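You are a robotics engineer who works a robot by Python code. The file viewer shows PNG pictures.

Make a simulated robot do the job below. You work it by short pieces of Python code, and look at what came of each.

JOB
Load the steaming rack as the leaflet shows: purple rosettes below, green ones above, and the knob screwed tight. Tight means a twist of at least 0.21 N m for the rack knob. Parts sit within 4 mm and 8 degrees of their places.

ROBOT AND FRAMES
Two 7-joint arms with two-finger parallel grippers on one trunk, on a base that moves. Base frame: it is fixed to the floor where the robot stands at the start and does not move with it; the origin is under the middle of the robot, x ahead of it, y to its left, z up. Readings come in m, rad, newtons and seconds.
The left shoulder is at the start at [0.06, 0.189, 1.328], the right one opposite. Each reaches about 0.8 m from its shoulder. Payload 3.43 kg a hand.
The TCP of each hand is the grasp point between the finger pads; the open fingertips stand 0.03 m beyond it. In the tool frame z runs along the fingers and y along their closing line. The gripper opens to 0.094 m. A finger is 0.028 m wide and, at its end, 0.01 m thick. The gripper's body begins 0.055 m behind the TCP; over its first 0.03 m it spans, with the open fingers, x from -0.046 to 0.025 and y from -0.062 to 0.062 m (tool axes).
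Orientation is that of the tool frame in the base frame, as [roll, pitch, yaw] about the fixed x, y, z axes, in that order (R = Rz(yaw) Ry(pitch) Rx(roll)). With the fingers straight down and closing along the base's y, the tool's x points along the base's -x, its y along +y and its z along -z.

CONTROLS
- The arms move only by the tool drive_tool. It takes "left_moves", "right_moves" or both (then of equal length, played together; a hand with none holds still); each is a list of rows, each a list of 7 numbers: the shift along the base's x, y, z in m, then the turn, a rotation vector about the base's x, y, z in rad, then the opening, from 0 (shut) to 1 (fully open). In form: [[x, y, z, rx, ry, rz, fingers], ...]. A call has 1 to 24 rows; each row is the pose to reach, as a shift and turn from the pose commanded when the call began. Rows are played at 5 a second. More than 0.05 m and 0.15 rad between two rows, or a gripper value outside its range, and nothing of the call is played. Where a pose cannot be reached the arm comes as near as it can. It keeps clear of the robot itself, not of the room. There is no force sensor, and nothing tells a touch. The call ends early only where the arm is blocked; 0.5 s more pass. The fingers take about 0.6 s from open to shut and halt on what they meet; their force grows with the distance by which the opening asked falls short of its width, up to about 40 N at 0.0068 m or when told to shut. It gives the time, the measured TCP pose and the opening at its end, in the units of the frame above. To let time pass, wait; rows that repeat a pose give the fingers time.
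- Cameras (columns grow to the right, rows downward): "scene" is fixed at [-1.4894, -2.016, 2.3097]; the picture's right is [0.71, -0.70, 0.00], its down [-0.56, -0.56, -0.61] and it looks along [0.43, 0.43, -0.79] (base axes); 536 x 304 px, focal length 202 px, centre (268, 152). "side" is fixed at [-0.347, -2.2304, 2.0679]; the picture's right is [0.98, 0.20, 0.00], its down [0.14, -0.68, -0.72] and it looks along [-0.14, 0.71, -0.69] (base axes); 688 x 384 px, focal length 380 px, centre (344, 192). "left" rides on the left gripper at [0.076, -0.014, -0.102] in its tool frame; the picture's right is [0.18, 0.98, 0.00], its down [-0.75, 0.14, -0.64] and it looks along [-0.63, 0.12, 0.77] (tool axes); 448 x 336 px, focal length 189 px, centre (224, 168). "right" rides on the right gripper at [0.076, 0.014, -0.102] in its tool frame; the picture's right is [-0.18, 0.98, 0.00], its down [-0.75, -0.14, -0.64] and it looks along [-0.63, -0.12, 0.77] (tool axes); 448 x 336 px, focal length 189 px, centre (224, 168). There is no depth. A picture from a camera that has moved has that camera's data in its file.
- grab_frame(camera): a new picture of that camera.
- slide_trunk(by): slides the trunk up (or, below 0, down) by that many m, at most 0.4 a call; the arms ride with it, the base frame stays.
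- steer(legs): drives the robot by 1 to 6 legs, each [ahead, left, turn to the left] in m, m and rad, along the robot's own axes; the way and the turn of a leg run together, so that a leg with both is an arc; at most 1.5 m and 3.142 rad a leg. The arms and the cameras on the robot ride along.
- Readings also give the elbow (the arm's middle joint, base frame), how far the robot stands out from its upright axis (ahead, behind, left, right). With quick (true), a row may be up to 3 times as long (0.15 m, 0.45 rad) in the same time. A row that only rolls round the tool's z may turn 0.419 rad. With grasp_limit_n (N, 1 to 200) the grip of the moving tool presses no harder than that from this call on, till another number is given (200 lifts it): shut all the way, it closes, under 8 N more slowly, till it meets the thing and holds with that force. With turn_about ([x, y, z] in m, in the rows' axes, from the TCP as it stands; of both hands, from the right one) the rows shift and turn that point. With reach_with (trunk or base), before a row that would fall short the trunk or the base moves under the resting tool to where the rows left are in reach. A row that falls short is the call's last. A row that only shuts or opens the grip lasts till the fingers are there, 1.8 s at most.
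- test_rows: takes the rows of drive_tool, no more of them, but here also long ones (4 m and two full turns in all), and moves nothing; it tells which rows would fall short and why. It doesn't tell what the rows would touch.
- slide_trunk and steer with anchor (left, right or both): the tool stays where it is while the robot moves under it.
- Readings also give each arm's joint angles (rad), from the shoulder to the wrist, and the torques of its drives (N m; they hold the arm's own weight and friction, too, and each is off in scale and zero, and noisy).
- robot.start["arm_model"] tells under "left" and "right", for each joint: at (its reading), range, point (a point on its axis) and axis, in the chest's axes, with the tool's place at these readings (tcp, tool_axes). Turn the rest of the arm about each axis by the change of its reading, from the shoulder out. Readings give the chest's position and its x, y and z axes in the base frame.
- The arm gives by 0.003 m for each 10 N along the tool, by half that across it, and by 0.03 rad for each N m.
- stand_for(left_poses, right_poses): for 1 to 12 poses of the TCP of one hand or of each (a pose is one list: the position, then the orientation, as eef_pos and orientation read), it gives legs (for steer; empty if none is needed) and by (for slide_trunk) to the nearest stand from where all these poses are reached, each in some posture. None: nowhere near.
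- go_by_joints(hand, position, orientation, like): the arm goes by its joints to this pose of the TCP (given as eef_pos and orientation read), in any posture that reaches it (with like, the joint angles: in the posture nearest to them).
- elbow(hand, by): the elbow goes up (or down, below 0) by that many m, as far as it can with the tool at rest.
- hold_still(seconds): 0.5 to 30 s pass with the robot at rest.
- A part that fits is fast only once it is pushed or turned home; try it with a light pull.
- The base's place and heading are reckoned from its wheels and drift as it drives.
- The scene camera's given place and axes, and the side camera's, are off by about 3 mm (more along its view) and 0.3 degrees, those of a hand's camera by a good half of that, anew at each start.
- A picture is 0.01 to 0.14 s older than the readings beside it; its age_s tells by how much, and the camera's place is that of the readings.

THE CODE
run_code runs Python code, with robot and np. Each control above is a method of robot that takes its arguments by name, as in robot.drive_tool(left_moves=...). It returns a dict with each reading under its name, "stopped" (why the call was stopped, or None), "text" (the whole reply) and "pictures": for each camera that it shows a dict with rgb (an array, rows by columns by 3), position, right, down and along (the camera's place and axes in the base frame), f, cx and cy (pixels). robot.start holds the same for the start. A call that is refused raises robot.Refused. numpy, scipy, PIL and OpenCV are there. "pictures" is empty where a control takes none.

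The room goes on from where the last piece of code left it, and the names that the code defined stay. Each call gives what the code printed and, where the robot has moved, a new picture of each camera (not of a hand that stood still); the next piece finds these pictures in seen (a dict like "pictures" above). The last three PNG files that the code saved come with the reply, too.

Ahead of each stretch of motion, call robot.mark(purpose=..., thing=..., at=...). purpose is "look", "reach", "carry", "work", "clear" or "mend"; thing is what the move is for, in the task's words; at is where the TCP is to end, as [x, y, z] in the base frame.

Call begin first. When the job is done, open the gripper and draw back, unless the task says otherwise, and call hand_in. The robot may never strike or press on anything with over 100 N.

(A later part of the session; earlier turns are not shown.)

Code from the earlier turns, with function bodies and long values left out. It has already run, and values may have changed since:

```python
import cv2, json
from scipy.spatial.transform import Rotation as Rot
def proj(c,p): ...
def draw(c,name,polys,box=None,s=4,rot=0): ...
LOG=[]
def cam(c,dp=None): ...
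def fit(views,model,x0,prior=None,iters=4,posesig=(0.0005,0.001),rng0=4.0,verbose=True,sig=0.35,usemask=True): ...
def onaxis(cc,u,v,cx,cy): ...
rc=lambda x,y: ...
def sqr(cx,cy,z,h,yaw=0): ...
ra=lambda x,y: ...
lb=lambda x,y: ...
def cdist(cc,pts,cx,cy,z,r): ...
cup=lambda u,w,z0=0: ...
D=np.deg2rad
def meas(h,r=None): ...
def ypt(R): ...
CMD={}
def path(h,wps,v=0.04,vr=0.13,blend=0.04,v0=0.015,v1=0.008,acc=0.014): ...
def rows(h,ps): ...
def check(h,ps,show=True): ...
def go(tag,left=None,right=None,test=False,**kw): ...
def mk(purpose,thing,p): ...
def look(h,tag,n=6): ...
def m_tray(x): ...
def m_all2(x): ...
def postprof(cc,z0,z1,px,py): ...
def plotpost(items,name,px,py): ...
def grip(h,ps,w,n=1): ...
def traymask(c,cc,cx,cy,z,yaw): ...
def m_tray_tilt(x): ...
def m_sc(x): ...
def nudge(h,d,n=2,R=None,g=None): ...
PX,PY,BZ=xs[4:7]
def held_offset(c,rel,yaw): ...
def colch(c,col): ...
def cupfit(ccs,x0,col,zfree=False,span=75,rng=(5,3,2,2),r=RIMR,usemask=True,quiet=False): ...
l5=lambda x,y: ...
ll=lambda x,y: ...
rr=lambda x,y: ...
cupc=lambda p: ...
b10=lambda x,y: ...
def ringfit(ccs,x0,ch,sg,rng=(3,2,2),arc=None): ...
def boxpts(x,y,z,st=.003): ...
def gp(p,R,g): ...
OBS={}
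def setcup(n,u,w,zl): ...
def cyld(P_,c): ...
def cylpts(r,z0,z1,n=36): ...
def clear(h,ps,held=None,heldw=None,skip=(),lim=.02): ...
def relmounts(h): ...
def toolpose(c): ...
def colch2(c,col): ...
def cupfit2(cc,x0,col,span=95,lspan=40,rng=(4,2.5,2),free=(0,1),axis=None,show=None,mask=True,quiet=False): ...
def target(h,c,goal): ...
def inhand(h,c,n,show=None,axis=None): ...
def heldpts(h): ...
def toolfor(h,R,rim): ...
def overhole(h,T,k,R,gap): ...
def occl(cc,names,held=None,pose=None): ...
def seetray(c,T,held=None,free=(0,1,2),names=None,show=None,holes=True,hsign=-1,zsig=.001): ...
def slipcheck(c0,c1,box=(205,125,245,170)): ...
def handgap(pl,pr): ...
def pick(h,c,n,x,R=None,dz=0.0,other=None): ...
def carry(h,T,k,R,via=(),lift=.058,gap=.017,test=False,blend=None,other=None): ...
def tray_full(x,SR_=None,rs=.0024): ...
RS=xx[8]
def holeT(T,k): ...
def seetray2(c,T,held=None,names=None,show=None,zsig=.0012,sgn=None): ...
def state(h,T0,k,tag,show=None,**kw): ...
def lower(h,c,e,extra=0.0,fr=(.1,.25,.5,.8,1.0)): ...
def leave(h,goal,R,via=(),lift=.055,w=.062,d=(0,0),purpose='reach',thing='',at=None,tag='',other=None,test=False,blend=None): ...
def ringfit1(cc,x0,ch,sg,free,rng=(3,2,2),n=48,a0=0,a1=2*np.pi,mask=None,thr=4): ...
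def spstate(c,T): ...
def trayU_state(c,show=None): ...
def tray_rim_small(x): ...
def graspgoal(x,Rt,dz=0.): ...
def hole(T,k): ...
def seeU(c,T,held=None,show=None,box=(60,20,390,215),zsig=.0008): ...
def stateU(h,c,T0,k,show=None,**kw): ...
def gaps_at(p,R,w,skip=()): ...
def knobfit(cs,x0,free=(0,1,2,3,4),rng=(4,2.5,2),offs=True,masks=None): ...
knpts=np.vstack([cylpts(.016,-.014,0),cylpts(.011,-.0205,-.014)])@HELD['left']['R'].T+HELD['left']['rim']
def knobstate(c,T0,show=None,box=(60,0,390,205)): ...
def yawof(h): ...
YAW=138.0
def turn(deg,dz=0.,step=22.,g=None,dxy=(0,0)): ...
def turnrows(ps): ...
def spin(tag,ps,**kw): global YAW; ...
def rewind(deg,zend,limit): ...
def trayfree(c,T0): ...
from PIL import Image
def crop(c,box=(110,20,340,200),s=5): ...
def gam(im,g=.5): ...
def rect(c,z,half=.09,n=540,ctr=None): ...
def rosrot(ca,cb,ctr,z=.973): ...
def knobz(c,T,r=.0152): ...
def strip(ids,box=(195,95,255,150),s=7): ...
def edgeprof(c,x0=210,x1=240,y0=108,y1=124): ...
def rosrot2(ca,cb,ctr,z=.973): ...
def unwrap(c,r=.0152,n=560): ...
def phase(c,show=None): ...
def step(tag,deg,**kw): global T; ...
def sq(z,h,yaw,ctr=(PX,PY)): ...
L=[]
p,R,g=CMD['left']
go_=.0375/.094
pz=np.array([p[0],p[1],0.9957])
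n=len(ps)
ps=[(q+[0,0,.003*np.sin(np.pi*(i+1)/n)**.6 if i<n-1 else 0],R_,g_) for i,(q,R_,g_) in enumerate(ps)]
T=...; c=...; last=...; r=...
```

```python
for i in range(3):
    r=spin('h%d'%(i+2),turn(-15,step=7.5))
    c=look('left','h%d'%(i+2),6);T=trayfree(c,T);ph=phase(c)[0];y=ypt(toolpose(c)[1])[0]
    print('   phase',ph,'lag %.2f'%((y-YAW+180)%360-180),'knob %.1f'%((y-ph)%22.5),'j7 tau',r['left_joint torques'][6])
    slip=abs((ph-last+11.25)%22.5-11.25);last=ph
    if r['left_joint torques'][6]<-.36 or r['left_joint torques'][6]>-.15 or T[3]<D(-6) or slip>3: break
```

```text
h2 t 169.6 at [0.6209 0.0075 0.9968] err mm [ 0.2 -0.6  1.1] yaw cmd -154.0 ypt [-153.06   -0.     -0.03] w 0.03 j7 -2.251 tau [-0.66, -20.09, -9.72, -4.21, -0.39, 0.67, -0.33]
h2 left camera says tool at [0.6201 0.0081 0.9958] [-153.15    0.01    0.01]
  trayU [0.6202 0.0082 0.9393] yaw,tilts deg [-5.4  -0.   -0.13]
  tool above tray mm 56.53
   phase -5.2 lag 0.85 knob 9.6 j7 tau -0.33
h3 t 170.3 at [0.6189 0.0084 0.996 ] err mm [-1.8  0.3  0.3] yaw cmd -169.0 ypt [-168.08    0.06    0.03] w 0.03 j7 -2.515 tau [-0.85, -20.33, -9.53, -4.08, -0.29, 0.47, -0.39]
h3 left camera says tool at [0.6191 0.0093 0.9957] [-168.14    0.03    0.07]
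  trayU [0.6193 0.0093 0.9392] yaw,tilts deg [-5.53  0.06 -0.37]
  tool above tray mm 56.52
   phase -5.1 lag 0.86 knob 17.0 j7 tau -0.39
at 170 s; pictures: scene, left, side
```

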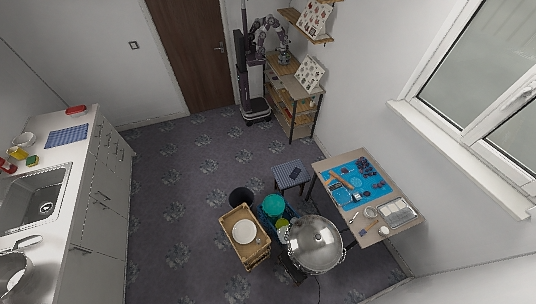

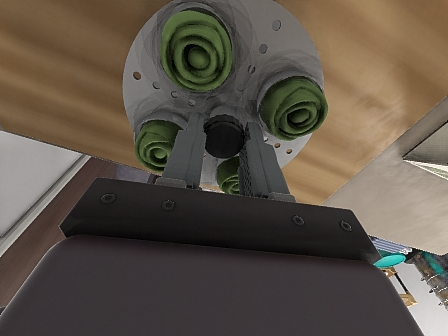

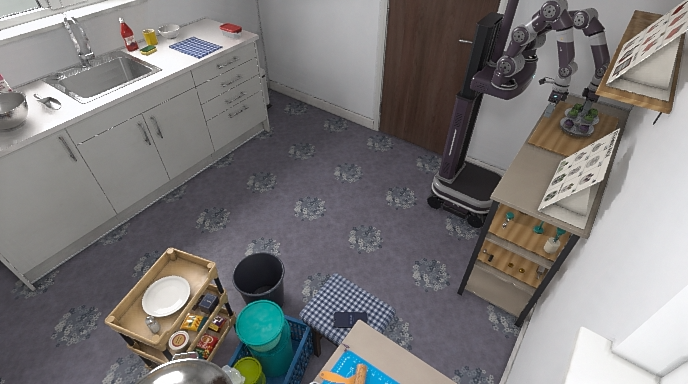

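```python
p,R,g=CMD['left']
mk('clear','rack knob',(p[0],p[1],1.016))
r=spin('release',[(p,R,.0385/.094)])
c=look('left','rel',8);T=trayfree(c,T);ph=phase(c)[0];y=ypt(toolpose(c)[1])[0];print('phase',ph,'knob %.1f'%((y-ph)%22.5))
# tray heading without the prior that pulls it to zero
def seeU2(c,T,held=None,show=None,box=(60,0,390,215),zsig=.002):
    cc=cam(c);T=np.r_[T,0,0][:6]
    names=[n for n in OBS if n in('hub1','post') or n.startswith('u')]
    save=dict(OBS);OBS['hub1']=[(PX,PY,.012,.94,.9585)];OBS['post']=[(PX,PY,.0165,.958,.98)]
    for n,a in (('uFL',45),('uNL',135),('uNR',225),('uFR',315)):
        x,y=T[0]+.0548*np.cos(D(a)+T[3]),T[1]+.0548*np.sin(D(a)+T[3]);OBS[n]=[(x,y)+tuple(k[2:]) for k in OBS[n]]
    c['extra']=occl(cc,names,held,toolpose(c));OBS['hub1']=save['hub1']
    def m(x):
        cs=tray_full(x,rs=RS);return [(cs[0][0],1,'sat')]+[(cu,-1,'b') for cu,_,_ in cs[1:]]
    x,d=fit([c],m,np.array(T,float),posesig=(1e-6,1e-6),prior=lambda x:[(x[2]-.9398)/zsig,(x[3]-T[3])/.2,x[4]/.05,x[5]/.05],verbose=False,rng0=3,iters=6)
    print('  trayU',x[:3],'yaw,tilts deg',np.rad2deg(x[3:]).round(2))
    if show:
        d=dict(cc);d['rgb']=np.where(c['extra'][...,None],c['rgb']*.9,c['rgb']*1.15).clip(0,255).astype(np.uint8)
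        draw(d,show,[cu for cu,_,_ in m(x)],box=box,s=1500/(box[2]-box[0]),rot=180)
    return x
T=seeU2(c,T,knpts,show='t.png')
cr=look('right','relr',6)
Image.fromarray(np.hstack([rect(cr,.8785,.1,700),rect(cr,.9398,.1,700)])).save('low.png')
```

```text
release t 171.0 at [0.6185 0.0083 0.9958] err mm [-2.2  0.2  0.1] yaw cmd -169.0 ypt [-168.82    0.06   -0.03] w 0.039 j7 -2.525 tau [-0.06, -20.18, -10.5, -5.87, 0.02, 0.13, -0.03]
rel left camera says tool at [0.6187 0.0087 0.9954] [-168.74    0.1     0.04]
  trayU [0.6194 0.0088 0.9392] yaw,tilts deg [-5.11  0.17  0.08]
  tool above tray mm 56.26
phase -7.5 knob 18.8
  trayU [0.6194 0.0088 0.9392] yaw,tilts deg [-5.2   0.17  0.09]
relr right camera says tool at [ 0.4794 -0.2395  1.0604] [ 0.09 -0.12  0.07]
at 171 s; pictures: scene, left, side, t.png, low.png
```

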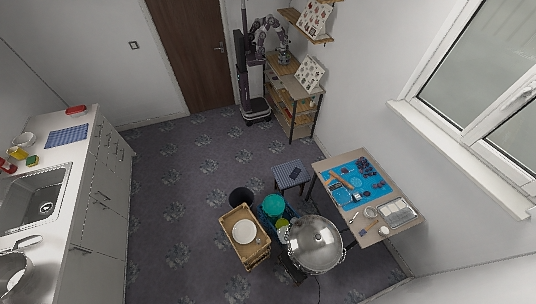

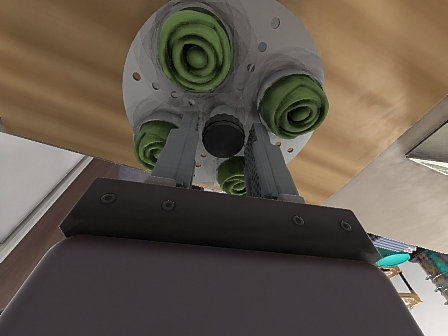

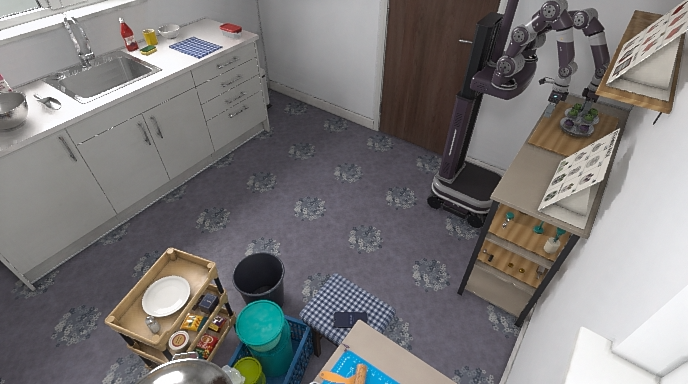

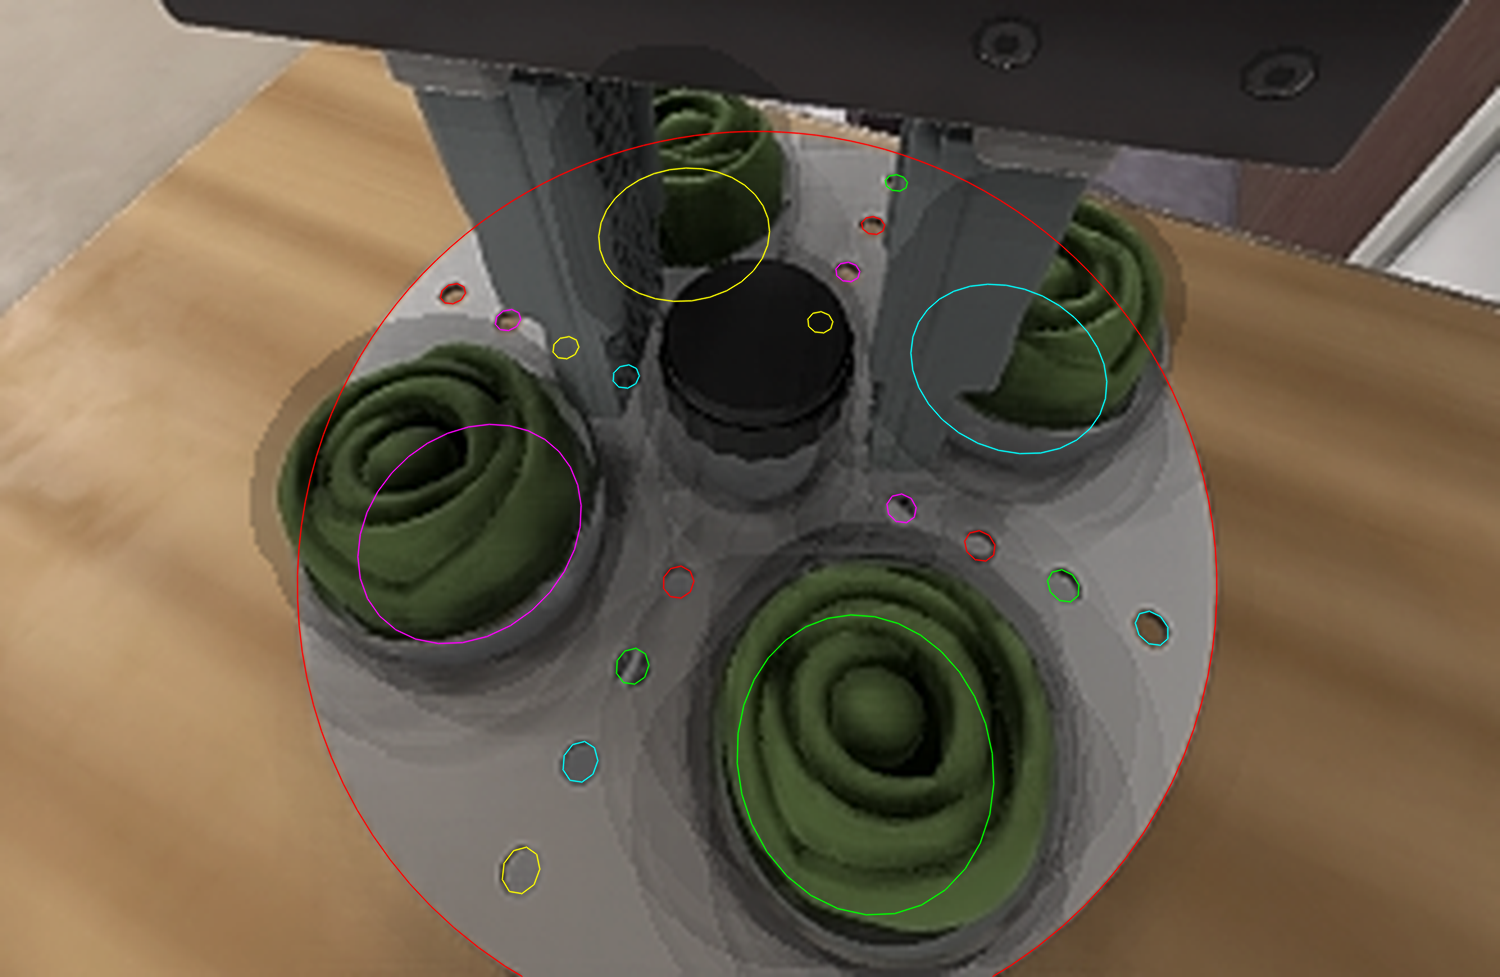

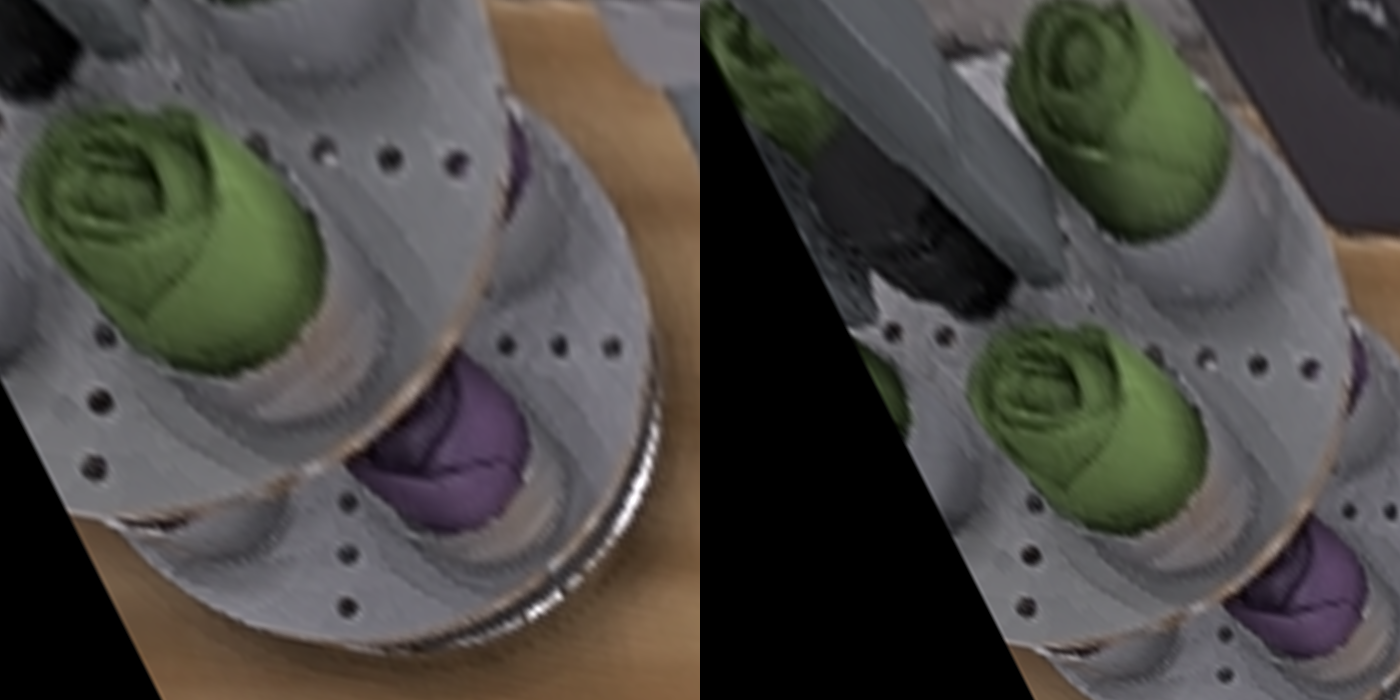

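```python
p,R,g=CMD['left']
Rn=Rot.from_euler('z',D(44)).as_matrix()@R
end=(0.51,0.20,1.06)
ps=path('left',[((p[0]-.001,p[1],1.04),None,None),(end,Rn,.062)],blend=.02)
for q,R_,g_ in ps: print(q,ypt(R_)[0].round(1),round(g_*.094,4))
OBS['knob']=[(0.6194,0.0088,.0163,.958,.979)]
b=clear('left',ps);w,e=check('left',ps)
print(robot.test_rows(left_moves=rows('left',ps))['text'])
```

```text
[0.6204 0.0081 1.0089] -169.0 0.0385
[0.6181 0.0111 1.0338] -168.3 0.0389
[0.6025 0.0383 1.0431] -162.1 0.0422
[0.5861 0.0669 1.0461] -155.5 0.0457
[0.5697 0.0955 1.0491] -149.0 0.0492
[0.5534 0.1241 1.0521] -142.4 0.0527
[0.537  0.1528 1.0551] -135.8 0.0562
[0.5223 0.1785 1.0578] -129.9 0.0594
[0.5133 0.1943 1.0594] -126.3 0.0613
[0.51 0.2  1.06] -125.0 0.062
left gaps mm(row): uFR -1(1), uNL 2(1), knob 2(1), post 2(1), uFL 11(1), hub1 13(1), uNR 13(1)
left 10 rows; wall shelf clearance 0.079; ik err 0.00 q end [ 0.05 -0.02  0.6   1.98 -0.    0.58 -2.22]
every row is in reach
at 171 s; pictures: scene, side
```

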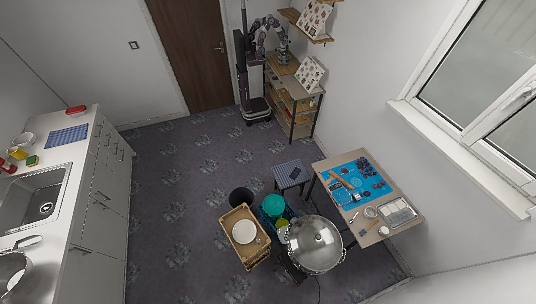

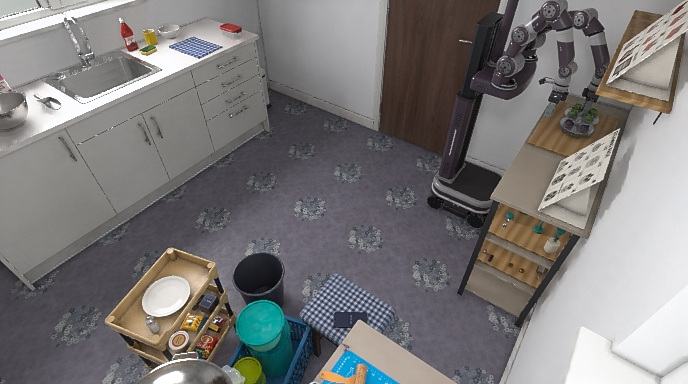

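```python
mk('clear','rack knob',end)
r=go('clear',left=ps)
c=look('left','final',8);cr=look('right','finalr',8)
def around(c,name,s=7,h=75):
    q=proj(cam(c),np.array([PX,PY,.92]));x,y=int(q[0]),int(q[1]);box=(max(x-h,0),max(y-h,0),min(x+h,448),min(y+h,336))
    gam(crop(c,box,s),.8).save(name)
around(c,'l.png',h=85);around(cr,'r.png',h=85)
cs=np.mean([robot.grab_frame(camera='side')['pictures']['side']['rgb'].astype(float) for i in range(8)],0).astype(np.uint8)
s0=robot.start['pictures']['side']['rgb']
Image.fromarray(np.hstack([s0[0:300,440:688],cs[0:300,440:688]])).resize((1488,900),Image.LANCZOS).save('s.png')
```

```text
clear left t 173.5 at [0.5089 0.2003 1.0599] err mm [-1.1  0.3 -0.1] ypt [-125.22   -0.06   -0.09] w 0.0625 chest z 1.1991
final left camera says tool at [0.5085 0.201  1.0592] [-125.23   -0.05   -0.06]
finalr right camera says tool at [ 0.4798 -0.2386  1.0605] [ 0.06 -0.07  0.02]
at 174 s; pictures: scene, left, side, l.png, r.png, s.png
```

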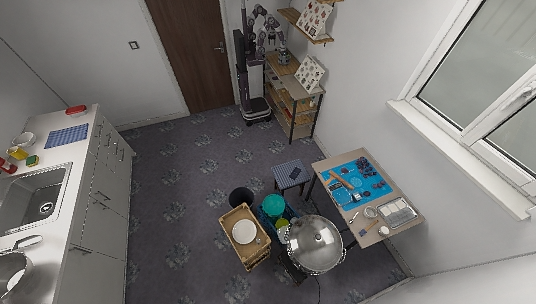

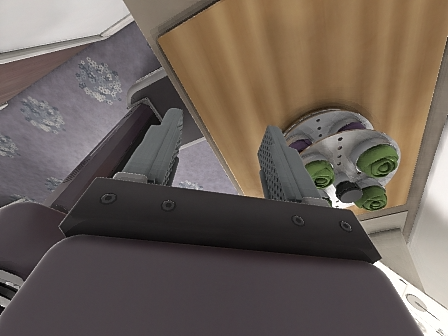

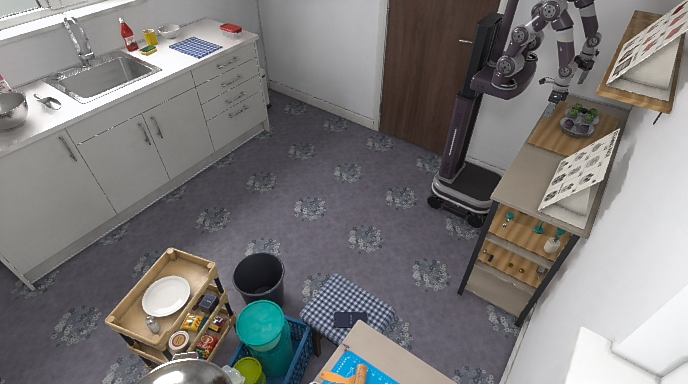

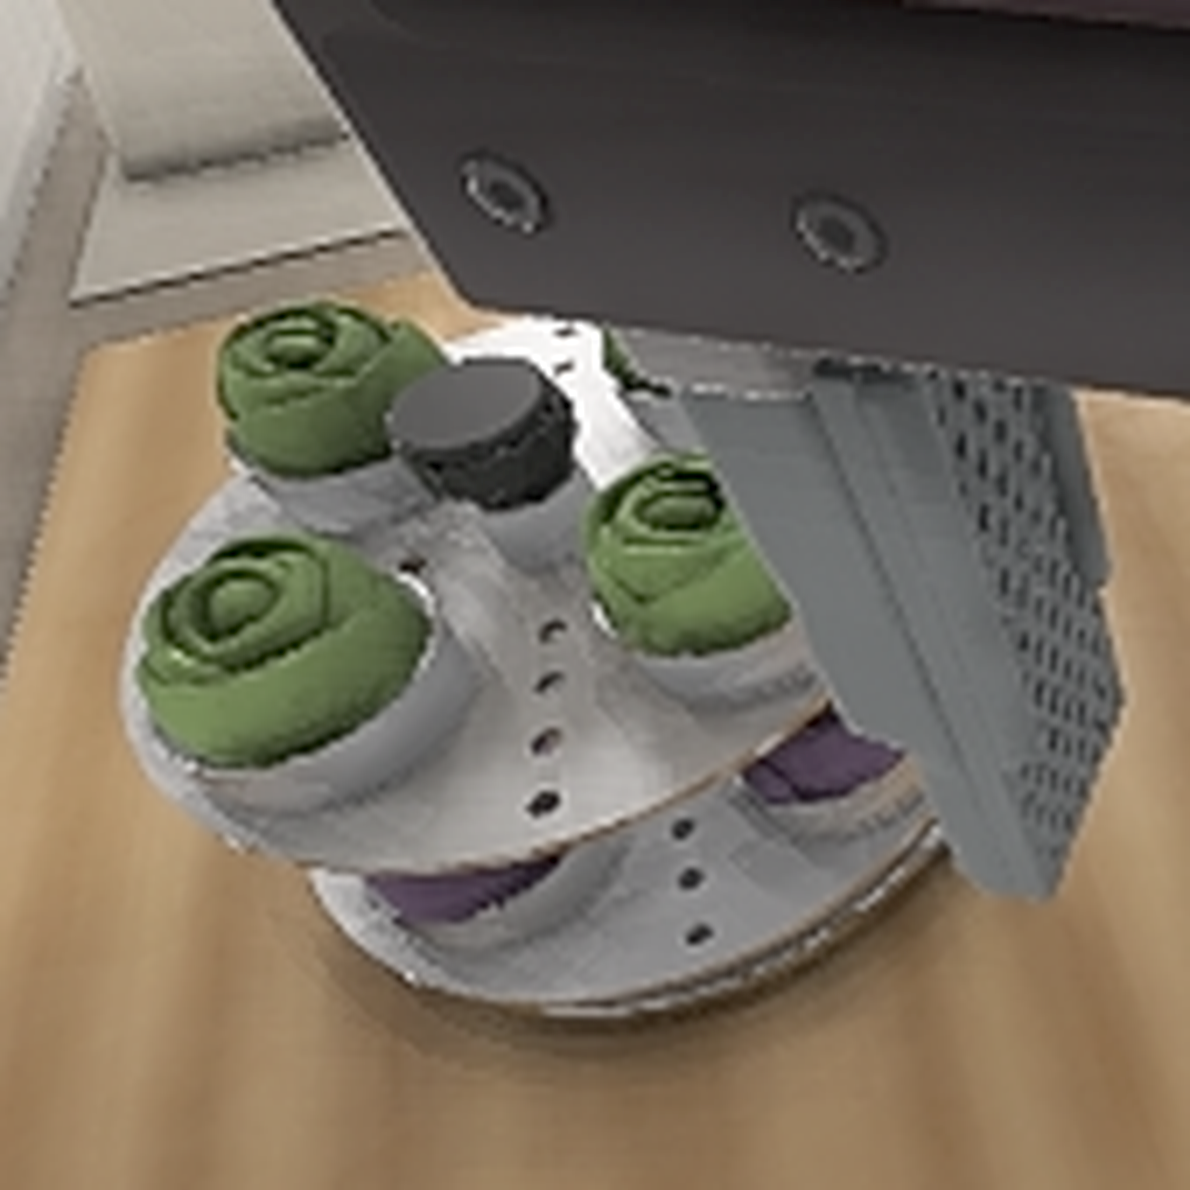

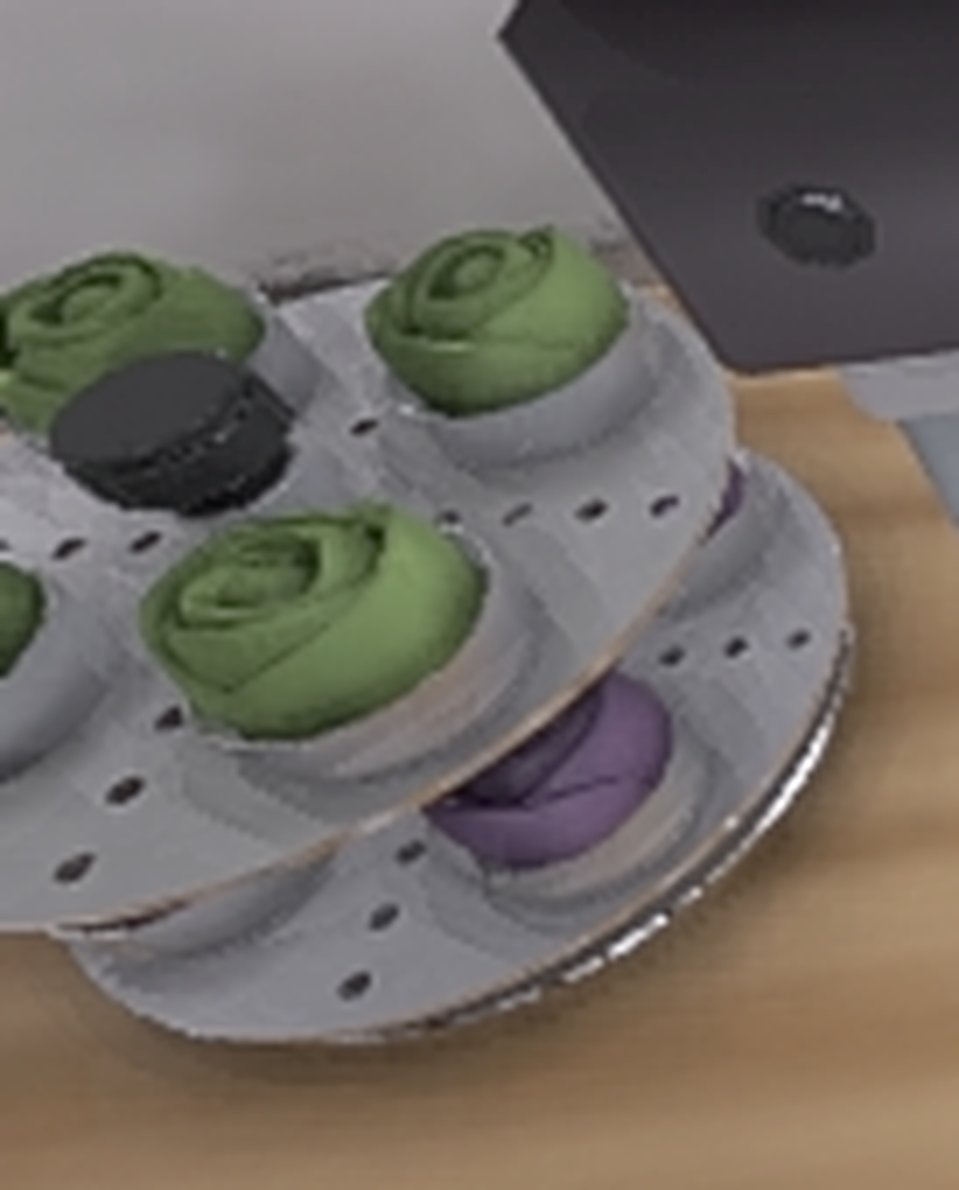

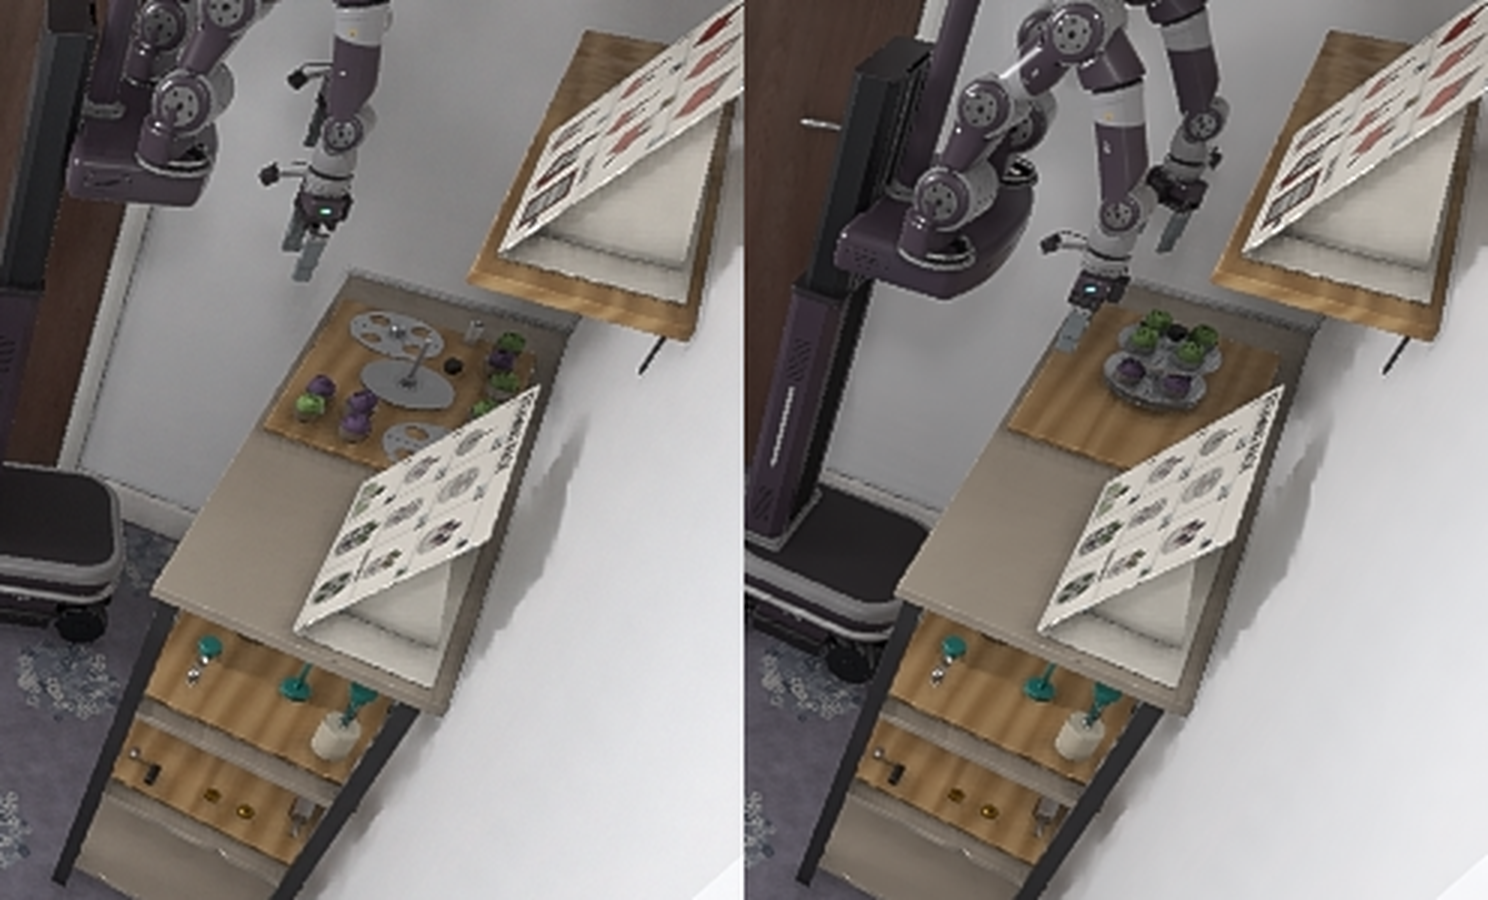

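```python
Image.fromarray(np.vstack([np.hstack([rect(cr,.8785,.1,600),rect(cr,.9398,.1,600)]),np.hstack([rect(c,.8785,.1,600),rect(c,.9398,.1,600)])])).save('low.png')
def ring(x,y,r,z): a=np.linspace(0,2*np.pi,60);return np.c_[x+r*np.cos(a),y+r*np.sin(a),np.full(60,z)]
for cc_,name in ((c,'l.png'),(cr,'r.png')):
    pl=[cu for cu,_,_ in tray_full(T,rs=RS)][:1]
    for a in (45,135,225,315):
        pl.append(ring(T[0]+.0548*np.cos(D(a)+T[3]),T[1]+.0548*np.sin(D(a)+T[3]),.0245,T[2]+.0162))
    for a in (45,135,225,315):
        pl.append(ring(T[0]+.0548*np.cos(D(a-.9)),T[1]+.0548*np.sin(D(a-.9)),.0245,.8783+.0162))
    q=proj(cam(cc_),np.array([PX,PY,.92]));x,y=int(q[0]),int(q[1]);h=75
    draw(cam(cc_),name,pl,box=np.array((max(x-h,0),max(y-h,0),min(x+h,448),min(y+h,336))).tolist(),s=7,rot=180)
```

```text
at 174 s; pictures: low.png, l.png, r.png
```

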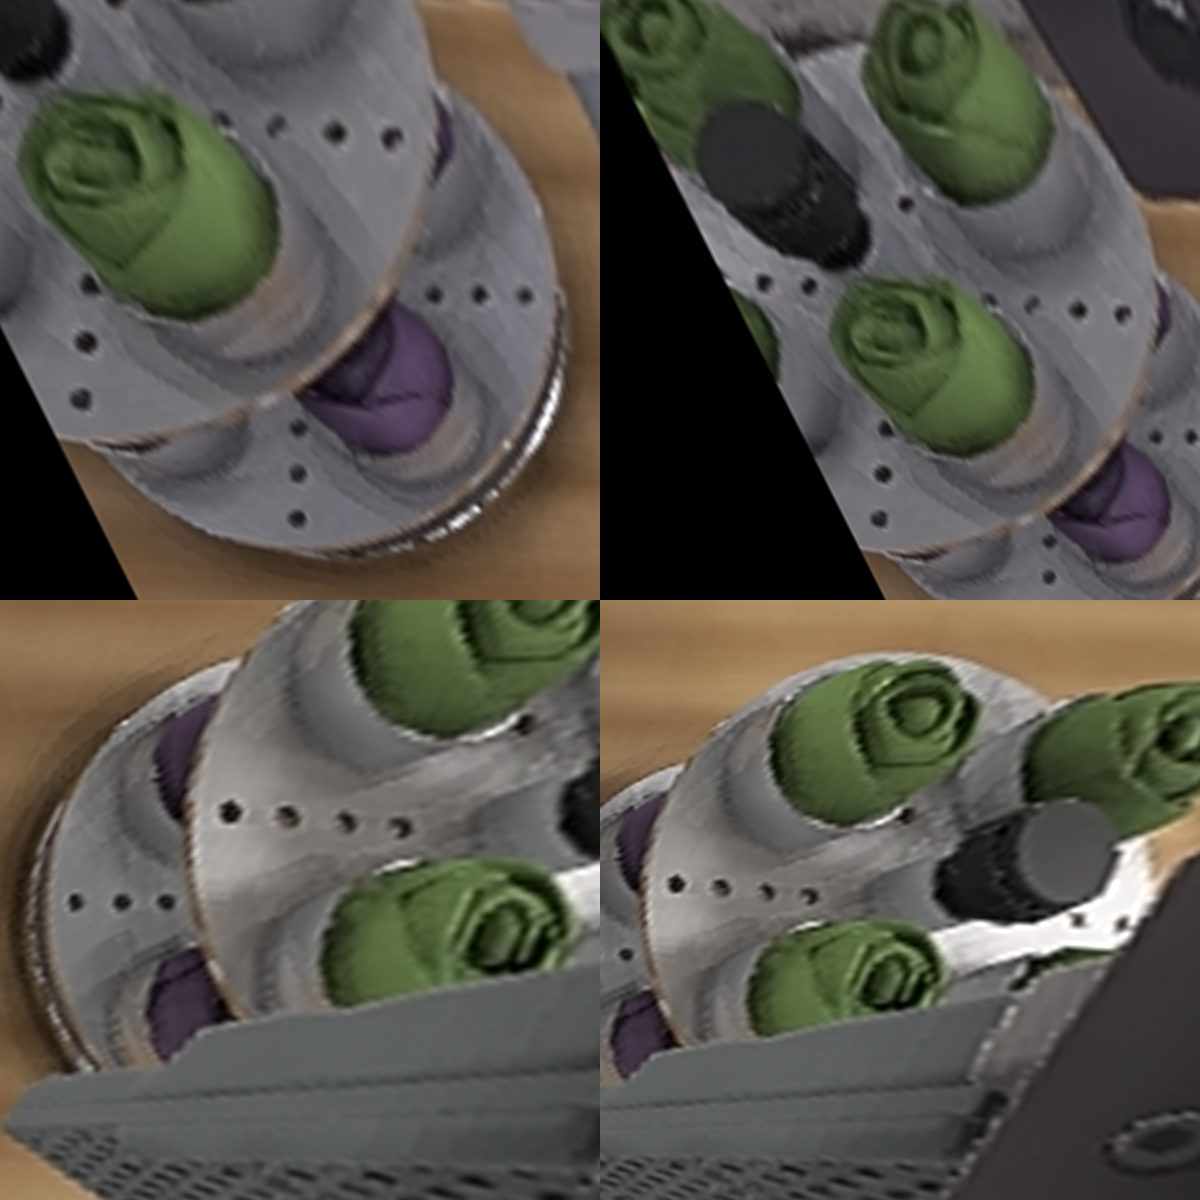

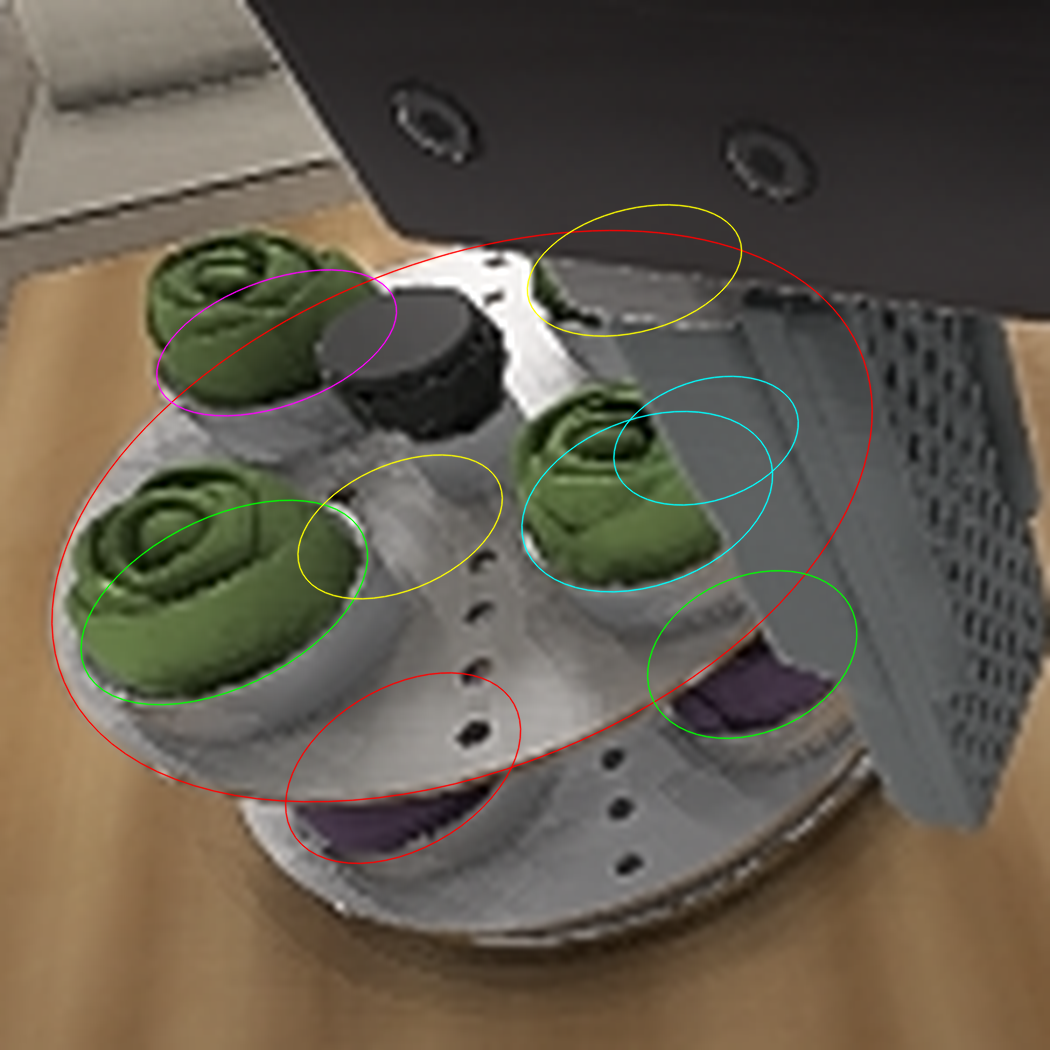

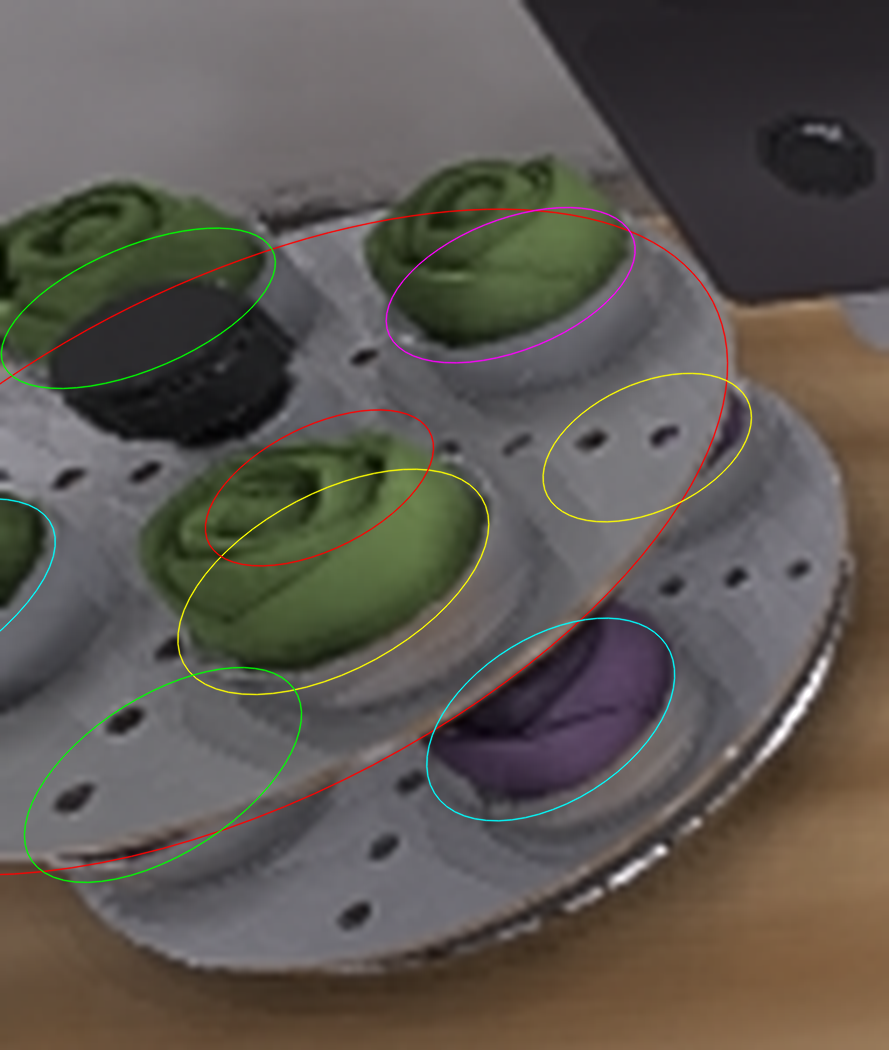

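Request:
hand_in()

```text
Handed in.
```

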